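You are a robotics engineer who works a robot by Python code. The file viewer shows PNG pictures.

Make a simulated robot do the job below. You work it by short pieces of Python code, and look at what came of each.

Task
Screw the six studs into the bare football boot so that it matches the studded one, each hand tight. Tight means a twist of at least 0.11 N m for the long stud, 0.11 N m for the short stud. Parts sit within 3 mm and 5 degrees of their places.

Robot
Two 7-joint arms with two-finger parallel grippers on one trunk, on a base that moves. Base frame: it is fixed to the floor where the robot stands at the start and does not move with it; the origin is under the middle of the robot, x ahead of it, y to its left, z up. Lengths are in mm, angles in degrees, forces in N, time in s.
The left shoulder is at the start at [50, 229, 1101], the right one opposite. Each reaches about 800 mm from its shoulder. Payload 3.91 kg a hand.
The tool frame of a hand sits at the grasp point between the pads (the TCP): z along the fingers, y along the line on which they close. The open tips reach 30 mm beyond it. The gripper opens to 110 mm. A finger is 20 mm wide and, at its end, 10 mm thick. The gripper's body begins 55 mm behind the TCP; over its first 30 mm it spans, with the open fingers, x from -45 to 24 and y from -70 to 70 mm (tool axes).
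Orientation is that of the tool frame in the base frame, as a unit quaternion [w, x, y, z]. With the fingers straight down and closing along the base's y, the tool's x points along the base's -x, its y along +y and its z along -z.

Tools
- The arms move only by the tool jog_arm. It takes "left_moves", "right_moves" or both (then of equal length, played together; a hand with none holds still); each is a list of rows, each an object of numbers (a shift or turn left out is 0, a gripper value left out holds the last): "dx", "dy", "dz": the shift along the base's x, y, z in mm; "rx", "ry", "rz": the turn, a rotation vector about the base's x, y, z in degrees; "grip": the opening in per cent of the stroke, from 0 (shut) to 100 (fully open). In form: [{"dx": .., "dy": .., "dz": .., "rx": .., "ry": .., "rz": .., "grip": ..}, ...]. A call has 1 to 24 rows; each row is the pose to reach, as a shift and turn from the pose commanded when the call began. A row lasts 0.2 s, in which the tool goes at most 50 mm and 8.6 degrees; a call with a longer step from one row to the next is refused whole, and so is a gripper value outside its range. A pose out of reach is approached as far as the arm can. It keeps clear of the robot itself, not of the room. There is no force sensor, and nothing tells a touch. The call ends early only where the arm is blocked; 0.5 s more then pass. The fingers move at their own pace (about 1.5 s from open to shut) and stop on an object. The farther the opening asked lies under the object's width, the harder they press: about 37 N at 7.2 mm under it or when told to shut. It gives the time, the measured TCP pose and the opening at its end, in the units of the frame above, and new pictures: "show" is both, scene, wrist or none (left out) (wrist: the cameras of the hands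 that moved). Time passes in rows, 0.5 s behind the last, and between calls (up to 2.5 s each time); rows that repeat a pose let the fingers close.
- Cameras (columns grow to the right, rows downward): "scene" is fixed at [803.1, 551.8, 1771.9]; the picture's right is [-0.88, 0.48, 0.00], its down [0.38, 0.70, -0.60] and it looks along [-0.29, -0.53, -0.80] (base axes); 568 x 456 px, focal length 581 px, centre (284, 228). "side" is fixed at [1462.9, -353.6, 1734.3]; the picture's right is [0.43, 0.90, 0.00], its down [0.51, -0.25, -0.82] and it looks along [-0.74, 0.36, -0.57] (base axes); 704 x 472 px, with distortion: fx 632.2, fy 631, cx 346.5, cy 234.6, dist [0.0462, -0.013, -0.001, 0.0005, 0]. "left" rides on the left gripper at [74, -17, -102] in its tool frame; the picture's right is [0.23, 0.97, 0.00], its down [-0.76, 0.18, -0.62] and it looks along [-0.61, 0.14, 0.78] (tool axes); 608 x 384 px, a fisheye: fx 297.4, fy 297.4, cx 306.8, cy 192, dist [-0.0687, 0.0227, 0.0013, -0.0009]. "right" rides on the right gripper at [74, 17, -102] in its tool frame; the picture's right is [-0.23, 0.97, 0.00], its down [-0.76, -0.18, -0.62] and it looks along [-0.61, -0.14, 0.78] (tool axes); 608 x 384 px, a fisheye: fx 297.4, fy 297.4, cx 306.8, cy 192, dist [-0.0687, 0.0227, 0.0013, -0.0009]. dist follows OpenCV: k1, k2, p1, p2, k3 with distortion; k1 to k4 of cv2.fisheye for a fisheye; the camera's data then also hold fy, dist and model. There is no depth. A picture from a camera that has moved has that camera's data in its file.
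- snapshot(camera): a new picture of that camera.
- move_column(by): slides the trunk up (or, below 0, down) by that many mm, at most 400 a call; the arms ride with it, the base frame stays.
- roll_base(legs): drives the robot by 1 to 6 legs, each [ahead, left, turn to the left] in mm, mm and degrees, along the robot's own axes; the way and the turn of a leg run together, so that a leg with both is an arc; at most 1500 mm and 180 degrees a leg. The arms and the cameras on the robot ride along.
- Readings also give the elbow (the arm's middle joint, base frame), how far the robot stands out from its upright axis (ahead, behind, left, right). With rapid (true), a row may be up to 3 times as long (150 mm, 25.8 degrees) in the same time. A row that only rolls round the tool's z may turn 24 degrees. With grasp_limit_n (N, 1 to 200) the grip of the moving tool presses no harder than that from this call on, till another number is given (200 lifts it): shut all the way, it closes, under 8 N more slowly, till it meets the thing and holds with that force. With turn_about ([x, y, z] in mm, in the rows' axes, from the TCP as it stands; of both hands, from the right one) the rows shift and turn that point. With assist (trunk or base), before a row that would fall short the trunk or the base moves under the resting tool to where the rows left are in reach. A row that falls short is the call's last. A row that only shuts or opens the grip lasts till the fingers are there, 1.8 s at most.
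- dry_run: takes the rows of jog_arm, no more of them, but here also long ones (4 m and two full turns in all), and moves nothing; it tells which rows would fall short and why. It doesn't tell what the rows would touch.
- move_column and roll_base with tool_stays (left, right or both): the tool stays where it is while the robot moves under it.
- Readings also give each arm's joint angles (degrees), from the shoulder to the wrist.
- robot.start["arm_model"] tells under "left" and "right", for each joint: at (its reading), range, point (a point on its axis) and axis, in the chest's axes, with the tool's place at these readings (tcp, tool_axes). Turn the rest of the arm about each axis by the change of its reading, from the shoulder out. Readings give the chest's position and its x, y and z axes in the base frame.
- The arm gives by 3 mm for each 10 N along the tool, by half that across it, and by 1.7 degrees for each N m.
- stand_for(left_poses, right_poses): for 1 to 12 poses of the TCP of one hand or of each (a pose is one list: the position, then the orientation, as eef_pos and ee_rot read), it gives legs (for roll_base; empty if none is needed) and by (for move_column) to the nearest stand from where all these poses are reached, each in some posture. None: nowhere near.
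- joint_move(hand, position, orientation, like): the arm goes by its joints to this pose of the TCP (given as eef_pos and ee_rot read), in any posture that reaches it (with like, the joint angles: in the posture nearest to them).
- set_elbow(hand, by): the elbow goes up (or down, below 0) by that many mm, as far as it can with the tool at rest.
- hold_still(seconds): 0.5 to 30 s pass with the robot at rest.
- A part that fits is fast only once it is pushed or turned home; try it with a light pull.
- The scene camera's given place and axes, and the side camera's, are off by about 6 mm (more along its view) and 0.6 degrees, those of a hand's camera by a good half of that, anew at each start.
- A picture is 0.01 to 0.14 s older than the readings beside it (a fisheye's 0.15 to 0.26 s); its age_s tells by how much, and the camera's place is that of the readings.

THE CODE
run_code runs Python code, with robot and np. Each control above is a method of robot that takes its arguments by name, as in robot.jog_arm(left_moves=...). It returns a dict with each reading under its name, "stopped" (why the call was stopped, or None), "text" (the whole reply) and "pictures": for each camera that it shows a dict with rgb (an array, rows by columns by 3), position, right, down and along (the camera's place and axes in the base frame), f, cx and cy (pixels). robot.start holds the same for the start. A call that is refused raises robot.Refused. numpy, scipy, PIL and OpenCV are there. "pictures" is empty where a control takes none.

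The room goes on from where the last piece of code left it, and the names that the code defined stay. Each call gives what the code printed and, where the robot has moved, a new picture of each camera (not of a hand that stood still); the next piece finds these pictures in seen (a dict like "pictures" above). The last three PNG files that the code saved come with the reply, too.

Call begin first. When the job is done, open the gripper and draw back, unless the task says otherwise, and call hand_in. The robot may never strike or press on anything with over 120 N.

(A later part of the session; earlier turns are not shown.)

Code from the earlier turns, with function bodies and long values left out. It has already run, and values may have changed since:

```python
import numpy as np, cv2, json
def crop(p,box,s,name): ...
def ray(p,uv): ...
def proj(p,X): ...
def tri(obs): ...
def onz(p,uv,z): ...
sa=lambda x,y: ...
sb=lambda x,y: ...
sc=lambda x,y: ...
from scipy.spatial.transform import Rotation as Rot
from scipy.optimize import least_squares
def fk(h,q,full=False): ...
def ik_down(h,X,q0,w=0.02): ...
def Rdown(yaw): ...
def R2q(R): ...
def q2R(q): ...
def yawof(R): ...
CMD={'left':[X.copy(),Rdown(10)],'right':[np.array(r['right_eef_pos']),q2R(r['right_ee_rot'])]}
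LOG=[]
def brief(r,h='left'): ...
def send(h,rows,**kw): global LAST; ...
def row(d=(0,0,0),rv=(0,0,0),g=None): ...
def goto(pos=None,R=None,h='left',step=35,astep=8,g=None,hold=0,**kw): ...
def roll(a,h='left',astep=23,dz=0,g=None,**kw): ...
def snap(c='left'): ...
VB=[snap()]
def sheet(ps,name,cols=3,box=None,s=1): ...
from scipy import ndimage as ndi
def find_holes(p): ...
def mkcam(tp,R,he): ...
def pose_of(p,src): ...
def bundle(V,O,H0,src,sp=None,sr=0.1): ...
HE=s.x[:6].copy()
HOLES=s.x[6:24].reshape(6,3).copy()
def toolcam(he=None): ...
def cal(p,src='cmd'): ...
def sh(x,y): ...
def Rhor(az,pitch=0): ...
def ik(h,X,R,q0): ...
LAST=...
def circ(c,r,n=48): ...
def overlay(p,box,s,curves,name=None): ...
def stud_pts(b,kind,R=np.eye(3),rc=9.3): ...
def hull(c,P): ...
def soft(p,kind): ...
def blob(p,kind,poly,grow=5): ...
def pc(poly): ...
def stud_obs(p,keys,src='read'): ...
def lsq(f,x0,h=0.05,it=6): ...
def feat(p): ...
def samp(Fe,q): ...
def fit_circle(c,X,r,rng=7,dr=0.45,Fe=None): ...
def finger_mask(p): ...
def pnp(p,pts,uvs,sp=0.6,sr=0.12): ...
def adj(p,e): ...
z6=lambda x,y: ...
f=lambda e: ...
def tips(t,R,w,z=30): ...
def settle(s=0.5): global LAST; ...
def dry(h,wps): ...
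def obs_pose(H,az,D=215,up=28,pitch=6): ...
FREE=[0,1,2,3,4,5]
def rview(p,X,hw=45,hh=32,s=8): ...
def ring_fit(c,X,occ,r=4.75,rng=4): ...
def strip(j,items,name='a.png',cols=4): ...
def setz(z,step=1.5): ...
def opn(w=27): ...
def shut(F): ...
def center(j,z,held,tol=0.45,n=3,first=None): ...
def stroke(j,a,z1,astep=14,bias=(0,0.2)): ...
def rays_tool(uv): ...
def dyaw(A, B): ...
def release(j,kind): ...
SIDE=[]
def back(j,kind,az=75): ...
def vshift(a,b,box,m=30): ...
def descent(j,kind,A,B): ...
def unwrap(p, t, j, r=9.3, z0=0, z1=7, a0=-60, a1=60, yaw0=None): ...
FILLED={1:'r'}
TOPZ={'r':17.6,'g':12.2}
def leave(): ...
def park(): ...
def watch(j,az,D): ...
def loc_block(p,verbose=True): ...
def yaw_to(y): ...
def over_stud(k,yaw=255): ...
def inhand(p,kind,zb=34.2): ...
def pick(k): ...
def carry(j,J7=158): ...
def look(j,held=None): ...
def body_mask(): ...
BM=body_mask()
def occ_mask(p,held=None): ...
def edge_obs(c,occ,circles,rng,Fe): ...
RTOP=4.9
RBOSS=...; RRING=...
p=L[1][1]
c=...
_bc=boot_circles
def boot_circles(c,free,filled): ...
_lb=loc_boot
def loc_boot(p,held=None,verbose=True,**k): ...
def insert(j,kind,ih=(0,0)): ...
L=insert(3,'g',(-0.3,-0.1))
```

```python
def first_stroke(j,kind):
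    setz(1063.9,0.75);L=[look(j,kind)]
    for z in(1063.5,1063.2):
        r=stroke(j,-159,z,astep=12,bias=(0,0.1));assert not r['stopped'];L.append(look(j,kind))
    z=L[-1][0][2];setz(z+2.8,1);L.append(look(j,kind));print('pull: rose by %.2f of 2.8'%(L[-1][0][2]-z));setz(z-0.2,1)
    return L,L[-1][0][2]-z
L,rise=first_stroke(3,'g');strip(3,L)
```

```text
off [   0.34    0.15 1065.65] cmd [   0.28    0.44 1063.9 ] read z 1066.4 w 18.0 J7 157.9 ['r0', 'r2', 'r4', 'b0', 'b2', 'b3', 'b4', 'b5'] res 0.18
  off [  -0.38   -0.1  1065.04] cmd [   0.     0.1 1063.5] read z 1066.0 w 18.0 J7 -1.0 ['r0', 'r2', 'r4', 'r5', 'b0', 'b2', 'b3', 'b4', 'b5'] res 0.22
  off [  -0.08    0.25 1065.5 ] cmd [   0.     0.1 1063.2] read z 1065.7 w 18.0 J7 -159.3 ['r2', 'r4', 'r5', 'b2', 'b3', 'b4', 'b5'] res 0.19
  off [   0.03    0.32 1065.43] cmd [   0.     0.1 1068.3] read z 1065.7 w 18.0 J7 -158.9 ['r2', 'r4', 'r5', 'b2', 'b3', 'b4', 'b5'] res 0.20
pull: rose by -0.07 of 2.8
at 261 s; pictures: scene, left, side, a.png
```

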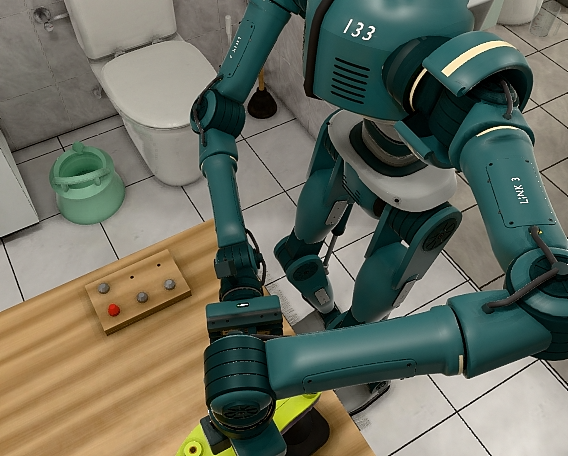

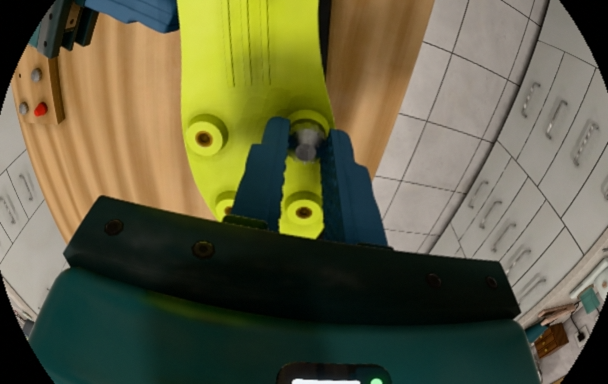

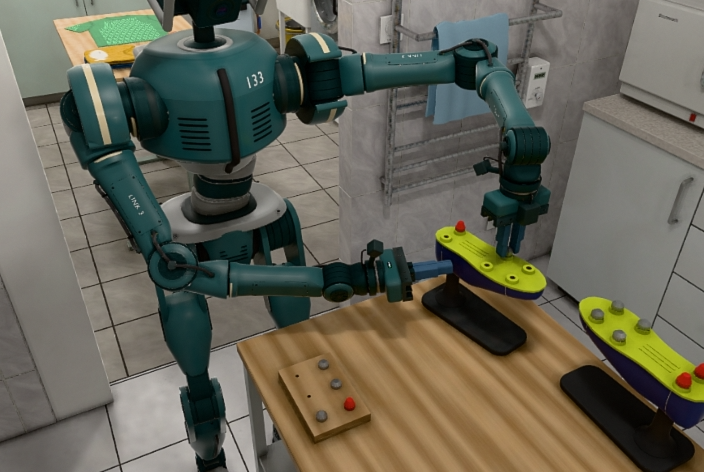

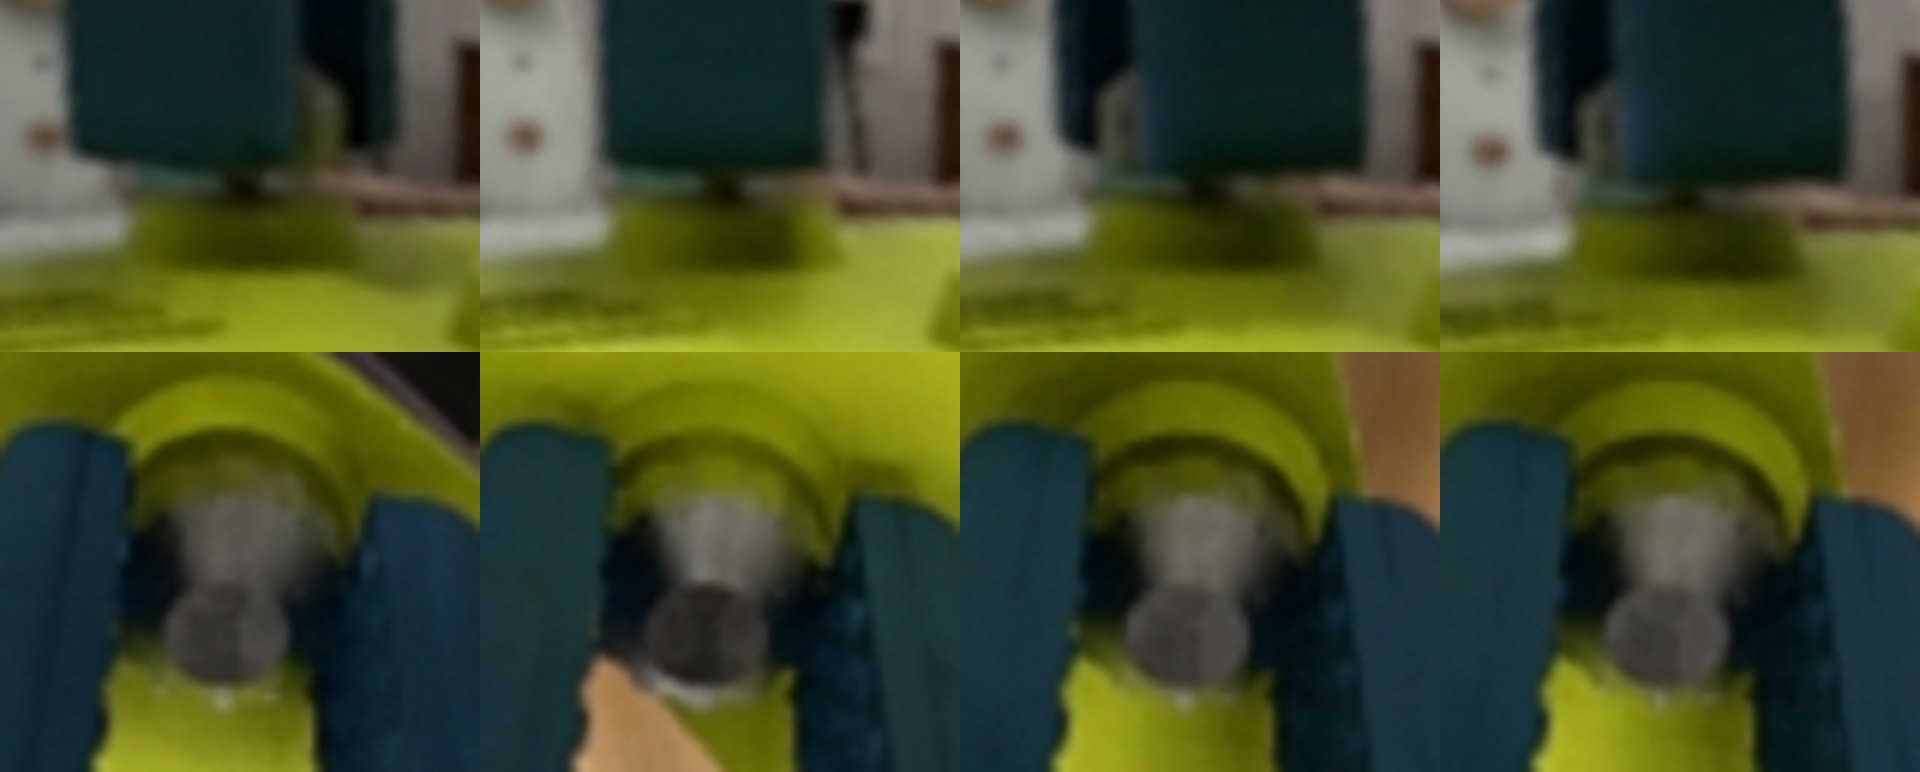

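```python
def release(j,kind):
    A=snap();j0=LAST['left_joint angles'][6];opn();settle(0.5);B=snap();d=dyaw(A,B)
    print('  spring-back %.3f deg -> %.2f Nm'%(d[0],-d[0]/1.7),'n',d[2],'J7',j0,LAST['left_joint angles'][6]);return -d[0]/1.7
def look(j,held=None):
    settle(0.8);PL=snap();t=loc_boot(PL,held,verbose=False);PR=snap('right')
    print('  off',t-np.r_[HOLES[j][:2],0],'cmd',CMD['left'][0]-np.r_[HOLES[j][:2],0],'read z',LAST['left_eef_pos'][2],'w',LAST['left_gripper_width'],'J7',LAST['left_joint angles'][6],'nf',len(PL.get('used',[])),'res %.2f'%PL.get('res',0))
    return t,PL,PR
def center(j,z,held,tol=0.5,n=3,first=None):
    it=first or look(j,held)
    for i in range(n):
        e=np.r_[HOLES[j][:2],z]-it[0]
        if np.linalg.norm(e[:2])<tol and abs(e[2])<0.6: break
        goto(CMD['left'][0]+np.clip(e*0.7,-1.5,1.5),step=3,hold=1);it=look(j,held)
    return it
TQ={1:0.29}
def run_down(j,kind,az,sched=[(1064.8,1064.1),(1064.1,1063.3),(1063.3,1062.7),(1062.8,1062.5),(1062.6,1062.4)]):
    global SIDE
    SIDE=[];release(j,kind);L=[]
    for zg,z1 in sched:
        back(j,kind,az)
        if len(SIDE)>1: print('descent',descent(j,kind,SIDE[-2],SIDE[-1])[0])
        center(j,zg,kind);shut(15);assert 17<LAST['left_gripper_width']<20
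        r=stroke(j,-319,z1,bias=(0,0.1));assert not r['stopped'];L.append(look(j,kind))
        T=release(j,kind)
        if T>0.15: break
    roll((az+180-yawof(CMD['left'][1]))%360);settle(0.5);SIDE.append(snap('right'));print('descent',descent(j,kind,SIDE[-2],SIDE[-1])[0])
    TQ[j]=T;strip(j,L);sheet([rview(p,HOLES[j]+[0,0,6],22,20,9) for p in SIDE],'b.png',5)
run_down(3,'g',70)
```

```text
spring-back -0.020 deg -> 0.01 Nm n 53 J7 -159.1 -159.1
  off [  -0.42   -0.05 1066.15] cmd [   0.     0.1 1065.3] read z 1066.5 w 27.0 J7 159.0 nf 5 res 0.18
  off [   0.4    -0.54 1065.12] cmd [   0.3     0.13 1064.35] read z 1065.5 w 27.0 J7 159.0 nf 5 res 0.18
  off [  -0.3    -0.09 1064.16] cmd [   0.02    0.52 1064.13] read z 1065.0 w 27.0 J7 159.1 nf 4 res 0.14
  off [  -0.37   -0.05 1065.16] cmd [   0.23    0.58 1064.57] read z 1065.6 w 27.0 J7 159.1 nf 5 res 0.16
  off [  -0.11    0.25 1064.63] cmd [   0.     0.1 1064.1] read z 1064.8 w 18.3 J7 -159.3 nf 7 res 0.14
  spring-back -0.001 deg -> 0.00 Nm n 49 J7 -159.3 -159.3
descent -0.48
  off [   0.13   -0.02 1064.74] cmd [   0.     0.1 1064.1] read z 1064.8 w 26.5 J7 158.8 nf 6 res 0.18
  off [   0.14    0.04 1064.8 ] cmd [  -0.09    0.12 1063.65] read z 1064.9 w 26.5 J7 158.8 nf 6 res 0.17
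  off [   0.21   -0.1  1063.72] cmd [  -0.19    0.09 1063.16] read z 1064.1 w 26.5 J7 158.8 nf 6 res 0.17
  off [   0.51    0.26 1062.9 ] cmd [   0.     0.1 1063.3] read z 1062.3 w 18.2 J7 -159.3 nf 7 res 0.12
  spring-back 0.039 deg -> -0.02 Nm n 45 J7 -159.3 -159.3
descent 1.03
  off [   0.38   -0.18 1063.24] cmd [   0.     0.1 1063.3] read z 1063.5 w 27.4 J7 159.0 nf 5 res 0.18
  off [   0.57    0.26 1062.57] cmd [   0.     0.1 1062.7] read z 1062.3 w 18.3 J7 -159.4 nf 6 res 0.12
  spring-back 0.037 deg -> -0.02 Nm n 45 J7 -159.4 -159.4
descent 1.3
  off [  -0.04   -0.39 1063.41] cmd [   0.     0.1 1062.7] read z 1062.7 w 27.2 J7 158.7 nf 4 res 0.17
  off [  -0.04   -0.36 1063.4 ] cmd [   0.03    0.37 1062.28] read z 1062.7 w 27.2 J7 158.7 nf 4 res 0.15
  off [   0.39    0.38 1062.39] cmd [   0.06    0.63 1061.85] read z 1062.9 w 27.2 J7 158.5 nf 5 res 0.16
  off [   0.43    0.44 1062.38] cmd [  -0.22    0.36 1062.14] read z 1062.9 w 27.2 J7 158.5 nf 5 res 0.17
  off [  -0.11    0.19 1062.82] cmd [   0.     0.1 1062.5] read z 1061.9 w 18.0 J7 -159.5 nf 6 res 0.12
  spring-back -0.004 deg -> 0.00 Nm n 47 J7 -159.5 -159.5
descent 1.17
  off [  -0.75   -0.16 1063.47] cmd [   0.     0.1 1062.5] read z 1063.8 w 27.0 J7 158.7 nf 4 res 0.14
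  off [   0.05   -0.68 1062.45] cmd [   0.52    0.21 1061.89] read z 1062.6 w 27.0 J7 158.7 nf 4 res 0.16
  off [   0.56    0.24 1063.52] cmd [   0.49    0.68 1061.99] read z 1063.1 w 27.0 J7 158.5 nf 5 res 0.17
  off [   0.08   -0.58 1062.54] cmd [   0.1     0.51 1061.35] read z 1063.1 w 27.0 J7 158.7 nf 4 res 0.15
  off [   0.29    0.37 1062.64] cmd [   0.     0.1 1062.4] read z 1062.9 w 18.4 J7 -159.2 nf 6 res 0.09
  spring-back -0.042 deg -> 0.02 Nm n 51 J7 -159.2 -159.1
descent -0.14
at 346 s; pictures: scene, left, side, a.png, b.png
```

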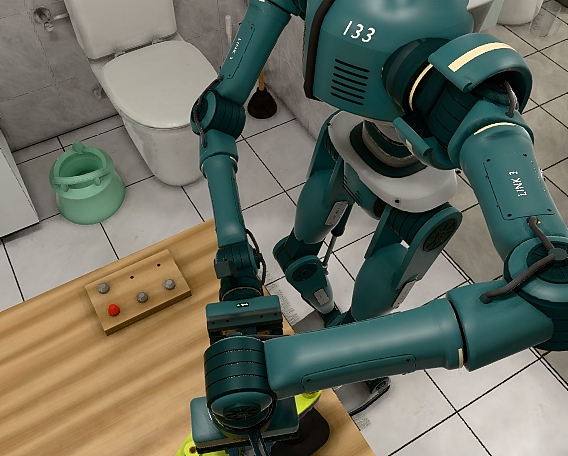

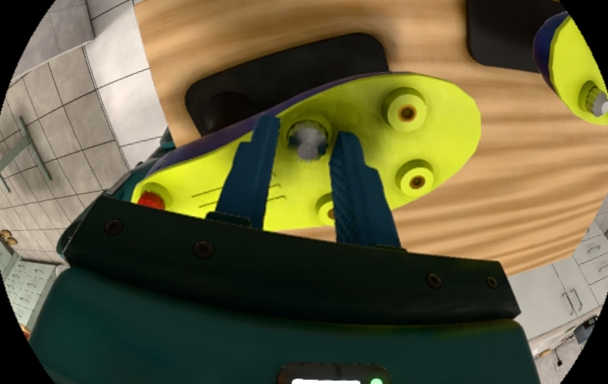

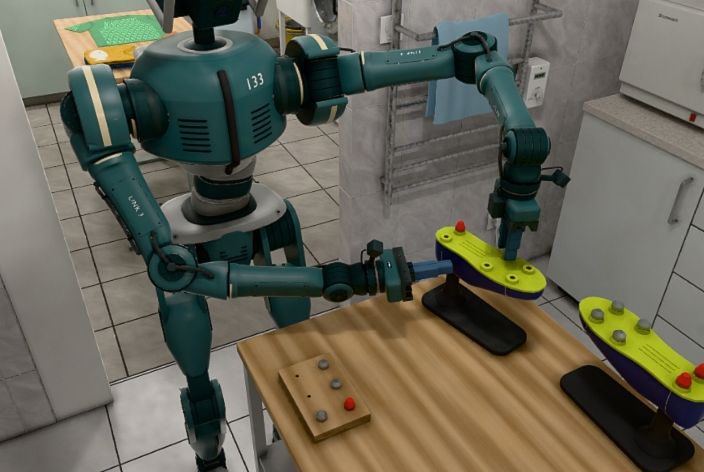

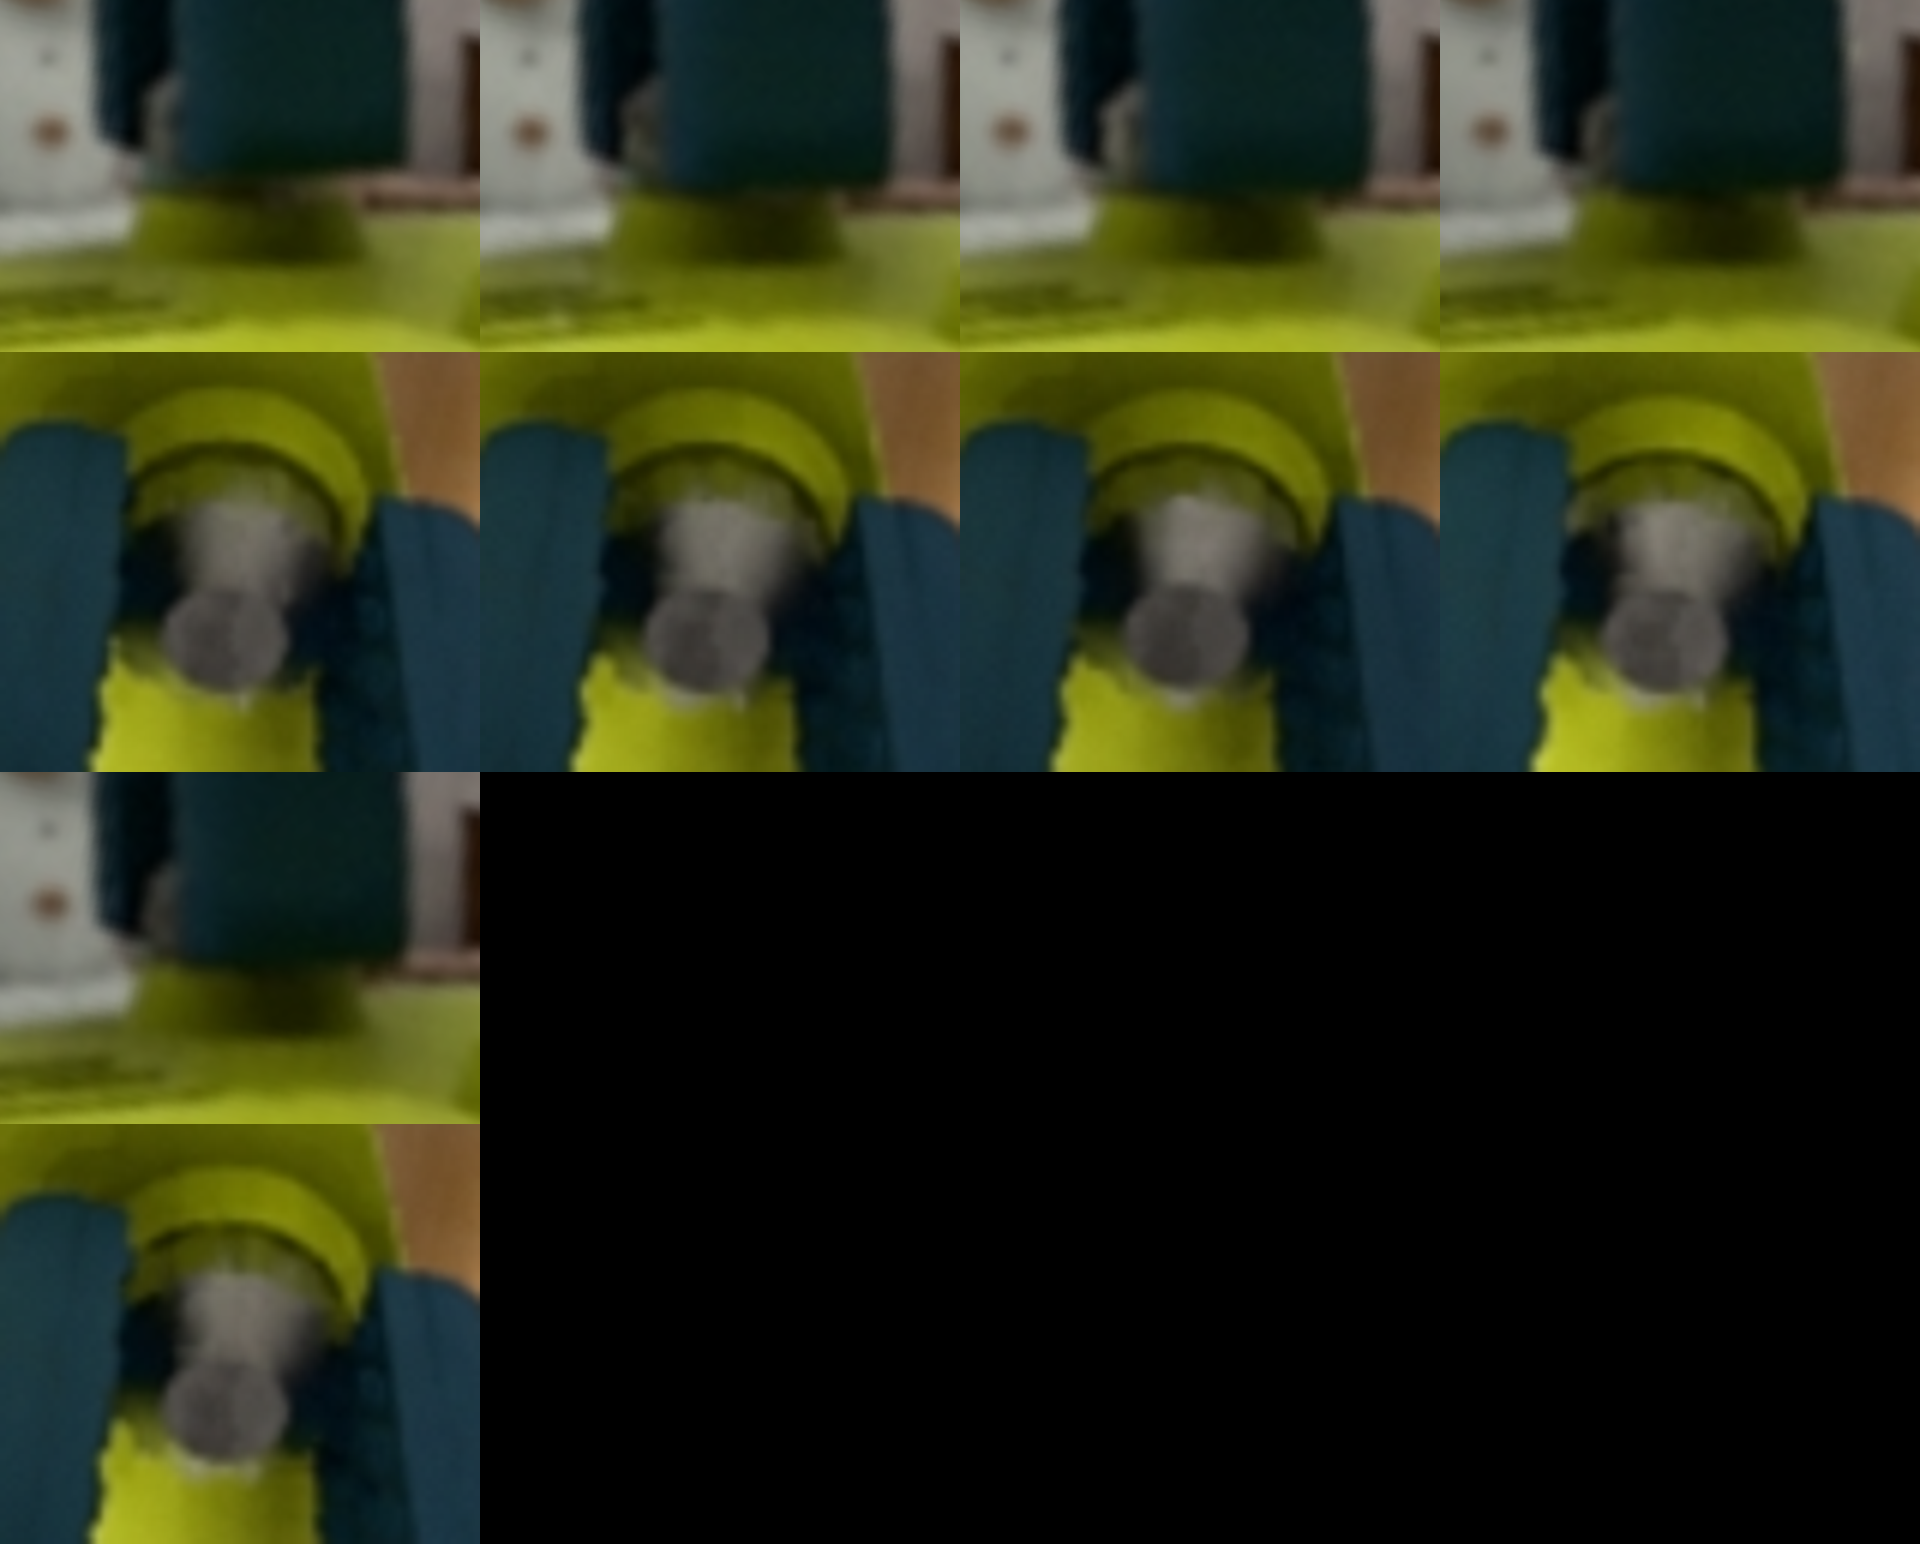

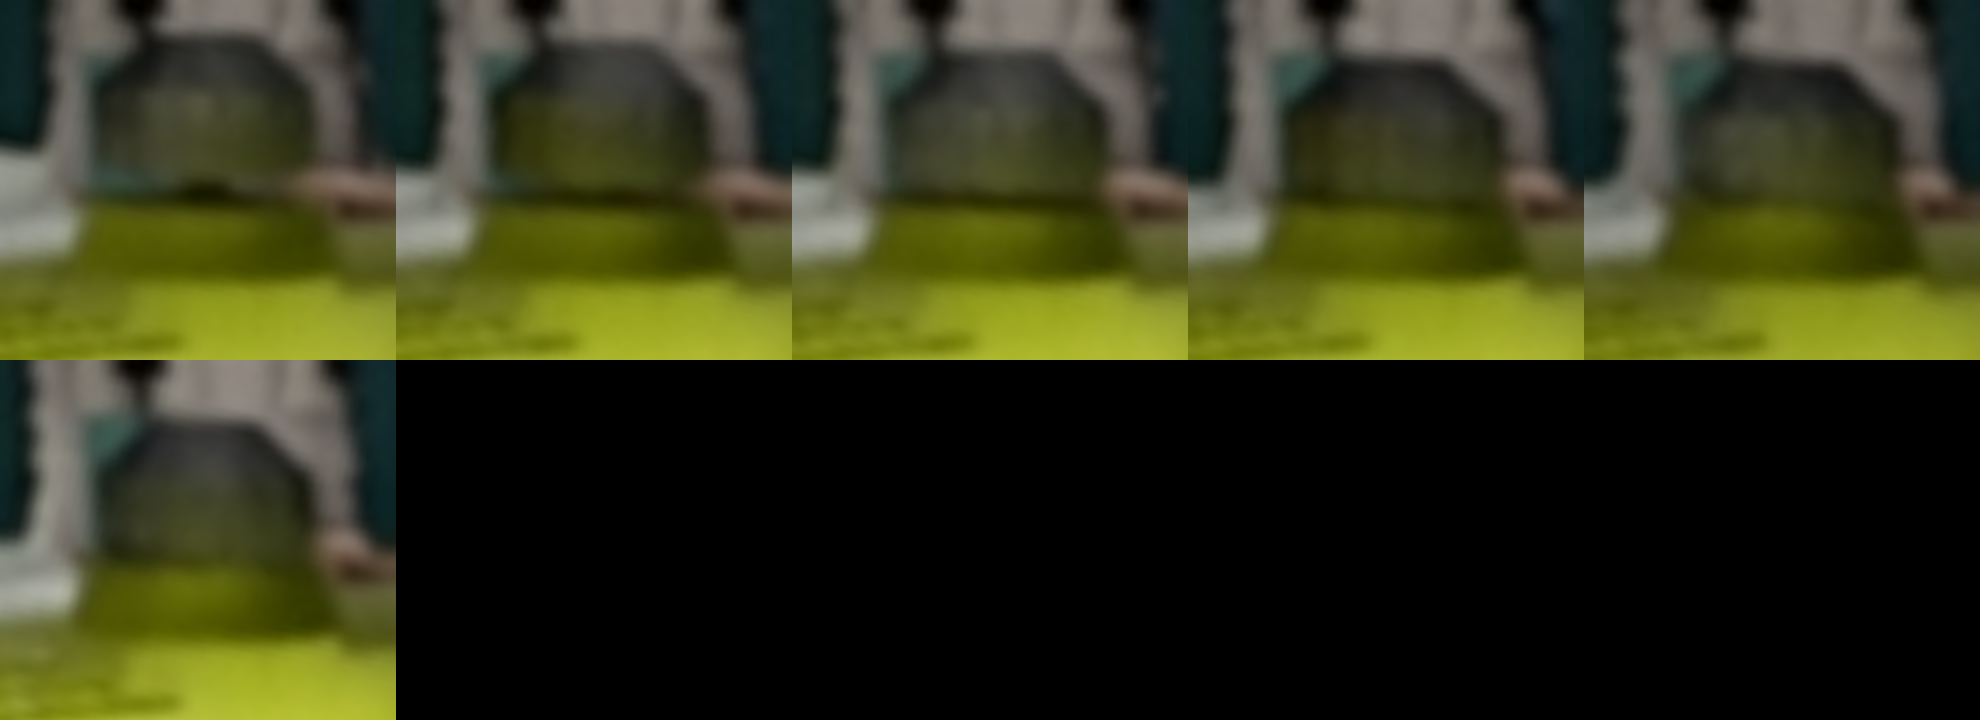

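```python
for h,rows,rd in LOG[-60:]:
    if h=='left' and (rows[-1].get('grip')==0 or rows[-1]['rz']<-100): print(rd['time_s'],'shut' if rows[-1].get('grip')==0 else 'stroke',rd['left_gripper_width'],rd['left_joint angles'][6],'%.2f'%yawof(q2R(rd['left_ee_rot'])))
center(3,1062.6,'g');shut(15);L=[look(3,'g')]
for i in range(4):
    roll(-6,astep=3);L.append(look(3,'g'));p=L[-1][1]
    print('lag: cam %.2f read %.2f'%((yawof(pose_of(p,'cam')[1])-yawof(p['cmd'][1])),(yawof(q2R(p['tq']))-yawof(p['cmd'][1]))),'step',dyaw(L[-2][1],p)[0])
release(3,'g')
sheet([x[1] for x in L],'a.png',3,(278,115,338,175),10)
```

```text
252.5 stroke 18.0 -1.0 157.85
256.6 stroke 18.0 -159.3 -1.26
271.4 shut 18.3 159.0 -42.20
277.0 stroke 18.3 -159.4 -1.15
287.5 shut 18.2 158.8 -41.94
293.1 stroke 18.2 -159.4 -1.26
300.8 shut 18.2 158.9 -42.20
306.4 stroke 18.3 -159.6 -1.26
318.1 shut 18.4 158.5 -42.20
323.7 stroke 18.1 -159.6 -1.03
335.7 shut 18.1 158.6 -42.31
341.3 stroke 18.5 -159.2 -1.03
  off [  -0.65   -0.54 1062.56] cmd [   0.     0.1 1062.4] read z 1062.6 w 27.6 J7 91.4 nf 6 res 0.13
  off [   0.66   -0.16 1062.66] cmd [   0.45    0.48 1062.43] read z 1063.4 w 27.6 J7 91.2 nf 6 res 0.11
  off [  -0.12    0.35 1062.53] cmd [  -0.01    0.59 1062.38] read z 1063.6 w 27.6 J7 91.2 nf 5 res 0.13
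  off [   0.51    0.17 1062.54] cmd [  -0.01    0.59 1062.38] read z 1062.7 w 18.4 J7 91.2 nf 4 res 0.13
  off [   0.52    0.22 1062.71] cmd [  -0.01    0.59 1062.38] read z 1062.7 w 18.8 J7 85.1 nf 3 res 0.12
lag: cam 0.06 read 0.17 step 0.05259164158433827
  off [   0.54    0.22 1062.64] cmd [  -0.01    0.59 1062.38] read z 1062.7 w 18.6 J7 79.3 nf 3 res 0.10
lag: cam 0.28 read 0.15 step 1.0381102577435148
  off [   0.51    0.17 1062.92] cmd [  -0.01    0.59 1062.38] read z 1062.7 w 18.0 J7 73.3 nf 3 res 0.07
lag: cam 0.21 read 0.10 step -0.33134609893114647
  off [   0.32   -0.05 1063.21] cmd [  -0.01    0.59 1062.38] read z 1062.7 w 18.2 J7 67.6 nf 5 res 0.15
lag: cam 0.17 read 0.31 step -0.9872626636430987
  spring-back -0.508 deg -> 0.30 Nm n 31 J7 67.6 67.1
at 359 s; pictures: scene, left, side, a.png
```

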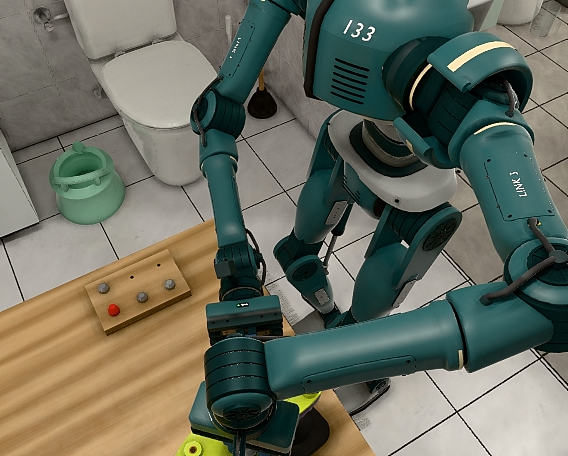

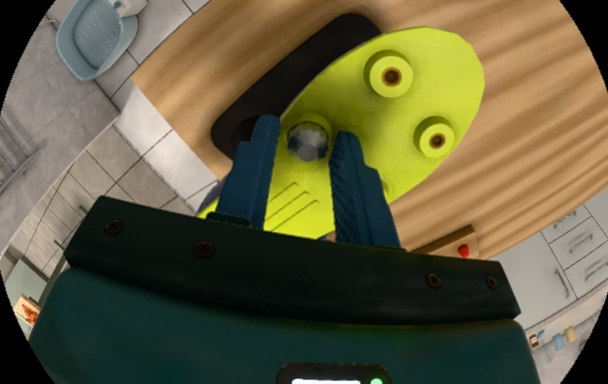

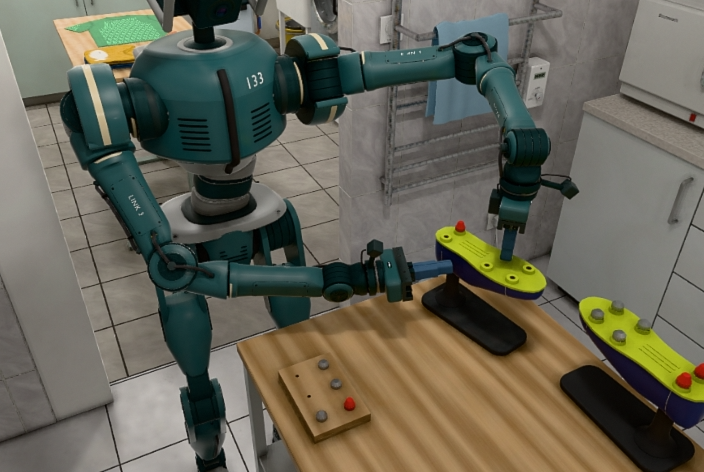

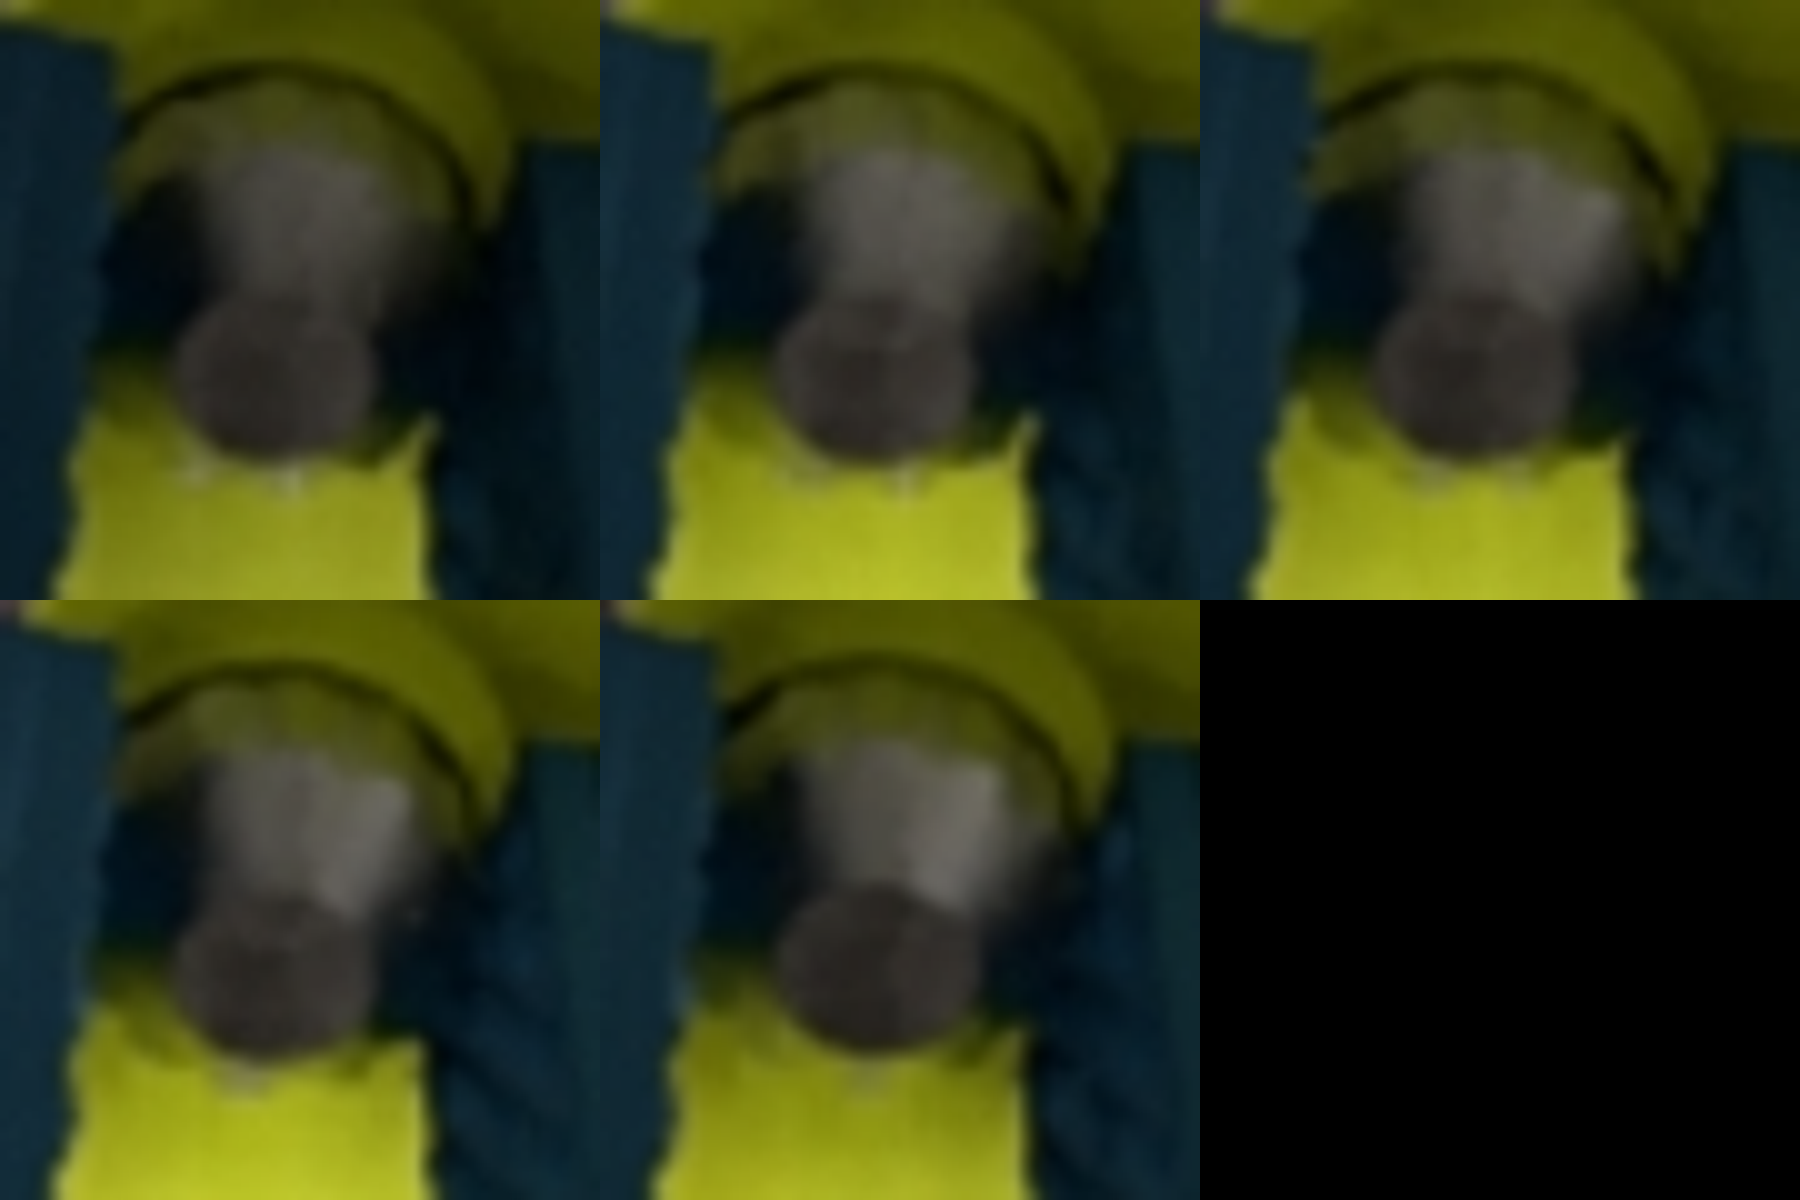

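```python
TQ[3]=0.30;FILLED[3]='g';FREE.remove(3)
def pnp(p,pts,uvs,sp=0.6,sr=0.04):
    tp=(p['tp']+pose_of(p,'cam')[0])/2;R0=p['cmd'][1]
    def f(e):
        c=mkcam(tp+e[:3],Rot.from_rotvec(np.radians(e[3:])).as_matrix()@R0,HE)
        return np.r_[(proj(c,pts)-uvs).ravel(),e[:3]/sp*0.2,e[3:]/sr*0.2]
    s=least_squares(f,np.zeros(6),loss='soft_l1',f_scale=0.3)
    return tp+s.x[:3],s.x[3:],np.abs(s.fun[:-6]).max()
leave();park()
t,p=over_stud('g2');X=inhand(p,'g',t[2]-878);crop(p,(235,75,385,195),6,'a.png')
```

```text
block loc [710.95 -37.42 934.87] rot [-0.02 -0.    0.02] maxres 0.60 ['g1', 'g2', 'g3', 'g4', 'r2'] cmd [712.06 -37.66 935.  ]
  block loc [712.7  -38.01 918.43] rot [-0.03  0.    0.02] maxres 0.79 ['g1', 'g2', 'g3', 'g4', 'r2'] cmd [713.17 -37.9  918.13]
  block loc [712.55 -37.96 912.11] rot [-0.01 -0.   -0.01] maxres 0.77 ['g2', 'g3', 'g4', 'r2'] cmd [712.54 -37.55 911.6 ]
  in hand [ 0.25 -0.58 21.91] score 0.36 w 34.3
at 377 s; pictures: scene, right, left, side, a.png
```

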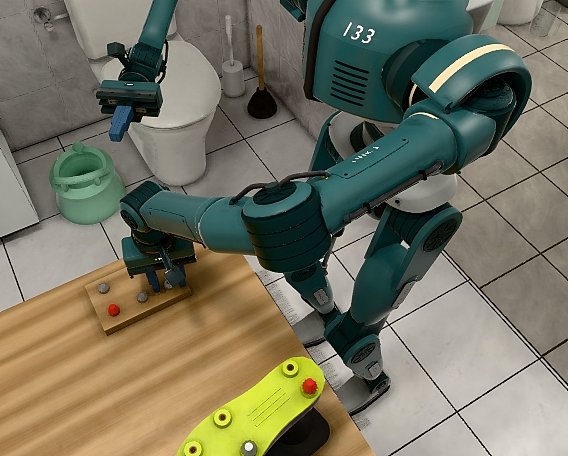

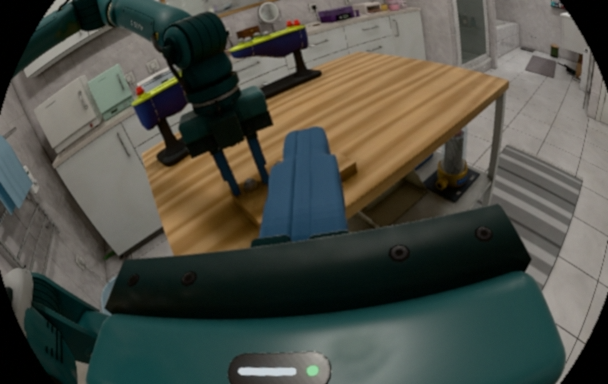

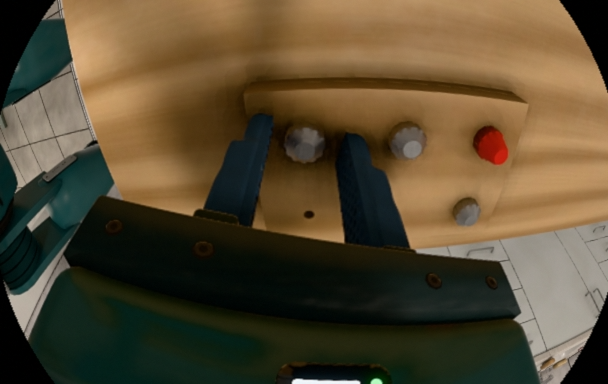

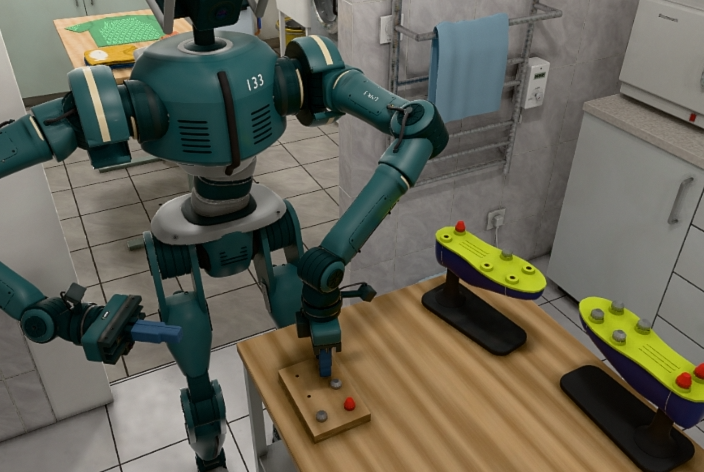

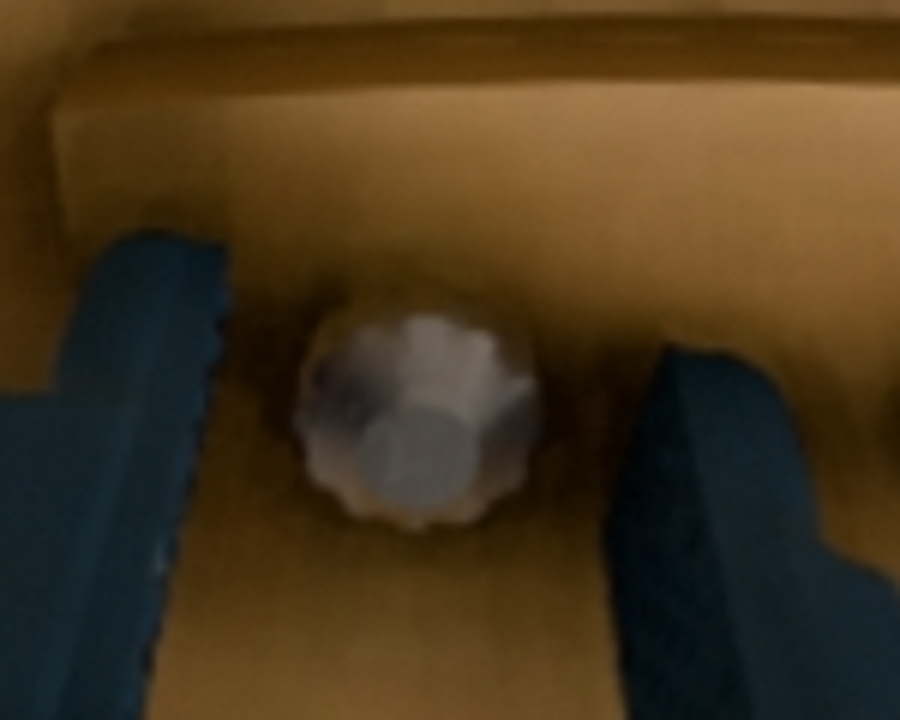

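```python
P1,P2=pick('g2');carry(5);watch(5,65,265)
it=look(5,'g');ih=(inhand(it[1],'g')+inhand(P2,'g'))/2
goto(CMD['left'][0]+np.r_[HOLES[5][:2],1073]-it[0],step=4,hold=1)
L=insert(5,'g',ih[:2]);strip(5,L[-4:]);sheet([P1,P2,it[1]],'b.png',3,(265,100,355,190),5)
```

```text
in hand [ 0.32 -0.31 22.  ] score 0.31 w 17.7
  in hand [ 0.05 -0.25 22.  ] score 0.40 w 17.7
t 389.3 left [785.0, 338.5, 1086.9] yaw -35.28 z-axis [-0.07  0.14] w 17.7 J [112.6, 52.4, -123.7, 71.0, -72.0, 80.3, 157.8] stopped None
t 395.5 right [703.4, 204.6, 993.2] yaw 64.26 z-axis [23.79 51.76] w 0.0 J [40.8, -9.6, -76.7, 60.8, -130.8, -13.6, -11.5] stopped None
  elbow [502.6, -237.3, 1025.8]
  off [   0.62   -0.4  1086.53] cmd [   0.    0. 1085.] read z 1086.8 w 17.7 J7 157.8 nf 7 res 0.17
  in hand [ 0.18 -0.19 22.  ] score 0.45 w 17.7
  in hand [ 0.05 -0.25 22.  ] score 0.40 w 17.7
  off [   0.04   -0.13 1073.18] cmd [  -0.62    0.4  1071.47] read z 1072.0 w 17.7 J7 158.0 nf 6 res 0.15
  off [  -0.79    0.25 1069.3 ] cmd [  -0.5     0.57 1067.97] read z 1069.1 w 17.7 J7 158.1 nf 6 res 0.21
  off [   0.05    0.86 1069.53] cmd [   0.21    0.47 1067.97] read z 1067.8 w 17.7 J7 157.9 nf 6 res 0.19
  off [   0.44   -0.55 1069.4 ] cmd [   0.33   -0.05 1067.77] read z 1068.4 w 17.7 J7 158.0 nf 6 res 0.16
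  off [   0.06    0.85 1069.39] cmd [   0.18    0.41 1067.68] read z 1068.8 w 17.7 J7 157.9 nf 6 res 0.18
  off [  -0.44    0.05 1069.4 ] cmd [   0.29   -0.1  1067.59] read z 1068.8 w 17.7 J7 158.1 nf 6 res 0.15
  off [   0.29    0.04 1068.31] cmd [   0.56   -0.08 1066.19] read z 1068.1 w 17.7 J7 158.0 nf 6 res 0.17
  off [   0.21    0.45 1067.19] cmd [   0.53   -0.05 1064.79] read z 1066.6 w 17.7 J7 157.9 nf 6 res 0.19
  off [   0.24    0.4  1067.07] cmd [   0.53   -0.05 1063.39] read z 1066.6 w 17.7 J7 157.9 nf 6 res 0.18
at 410 s; pictures: scene, right, left, side, a.png, b.png
```

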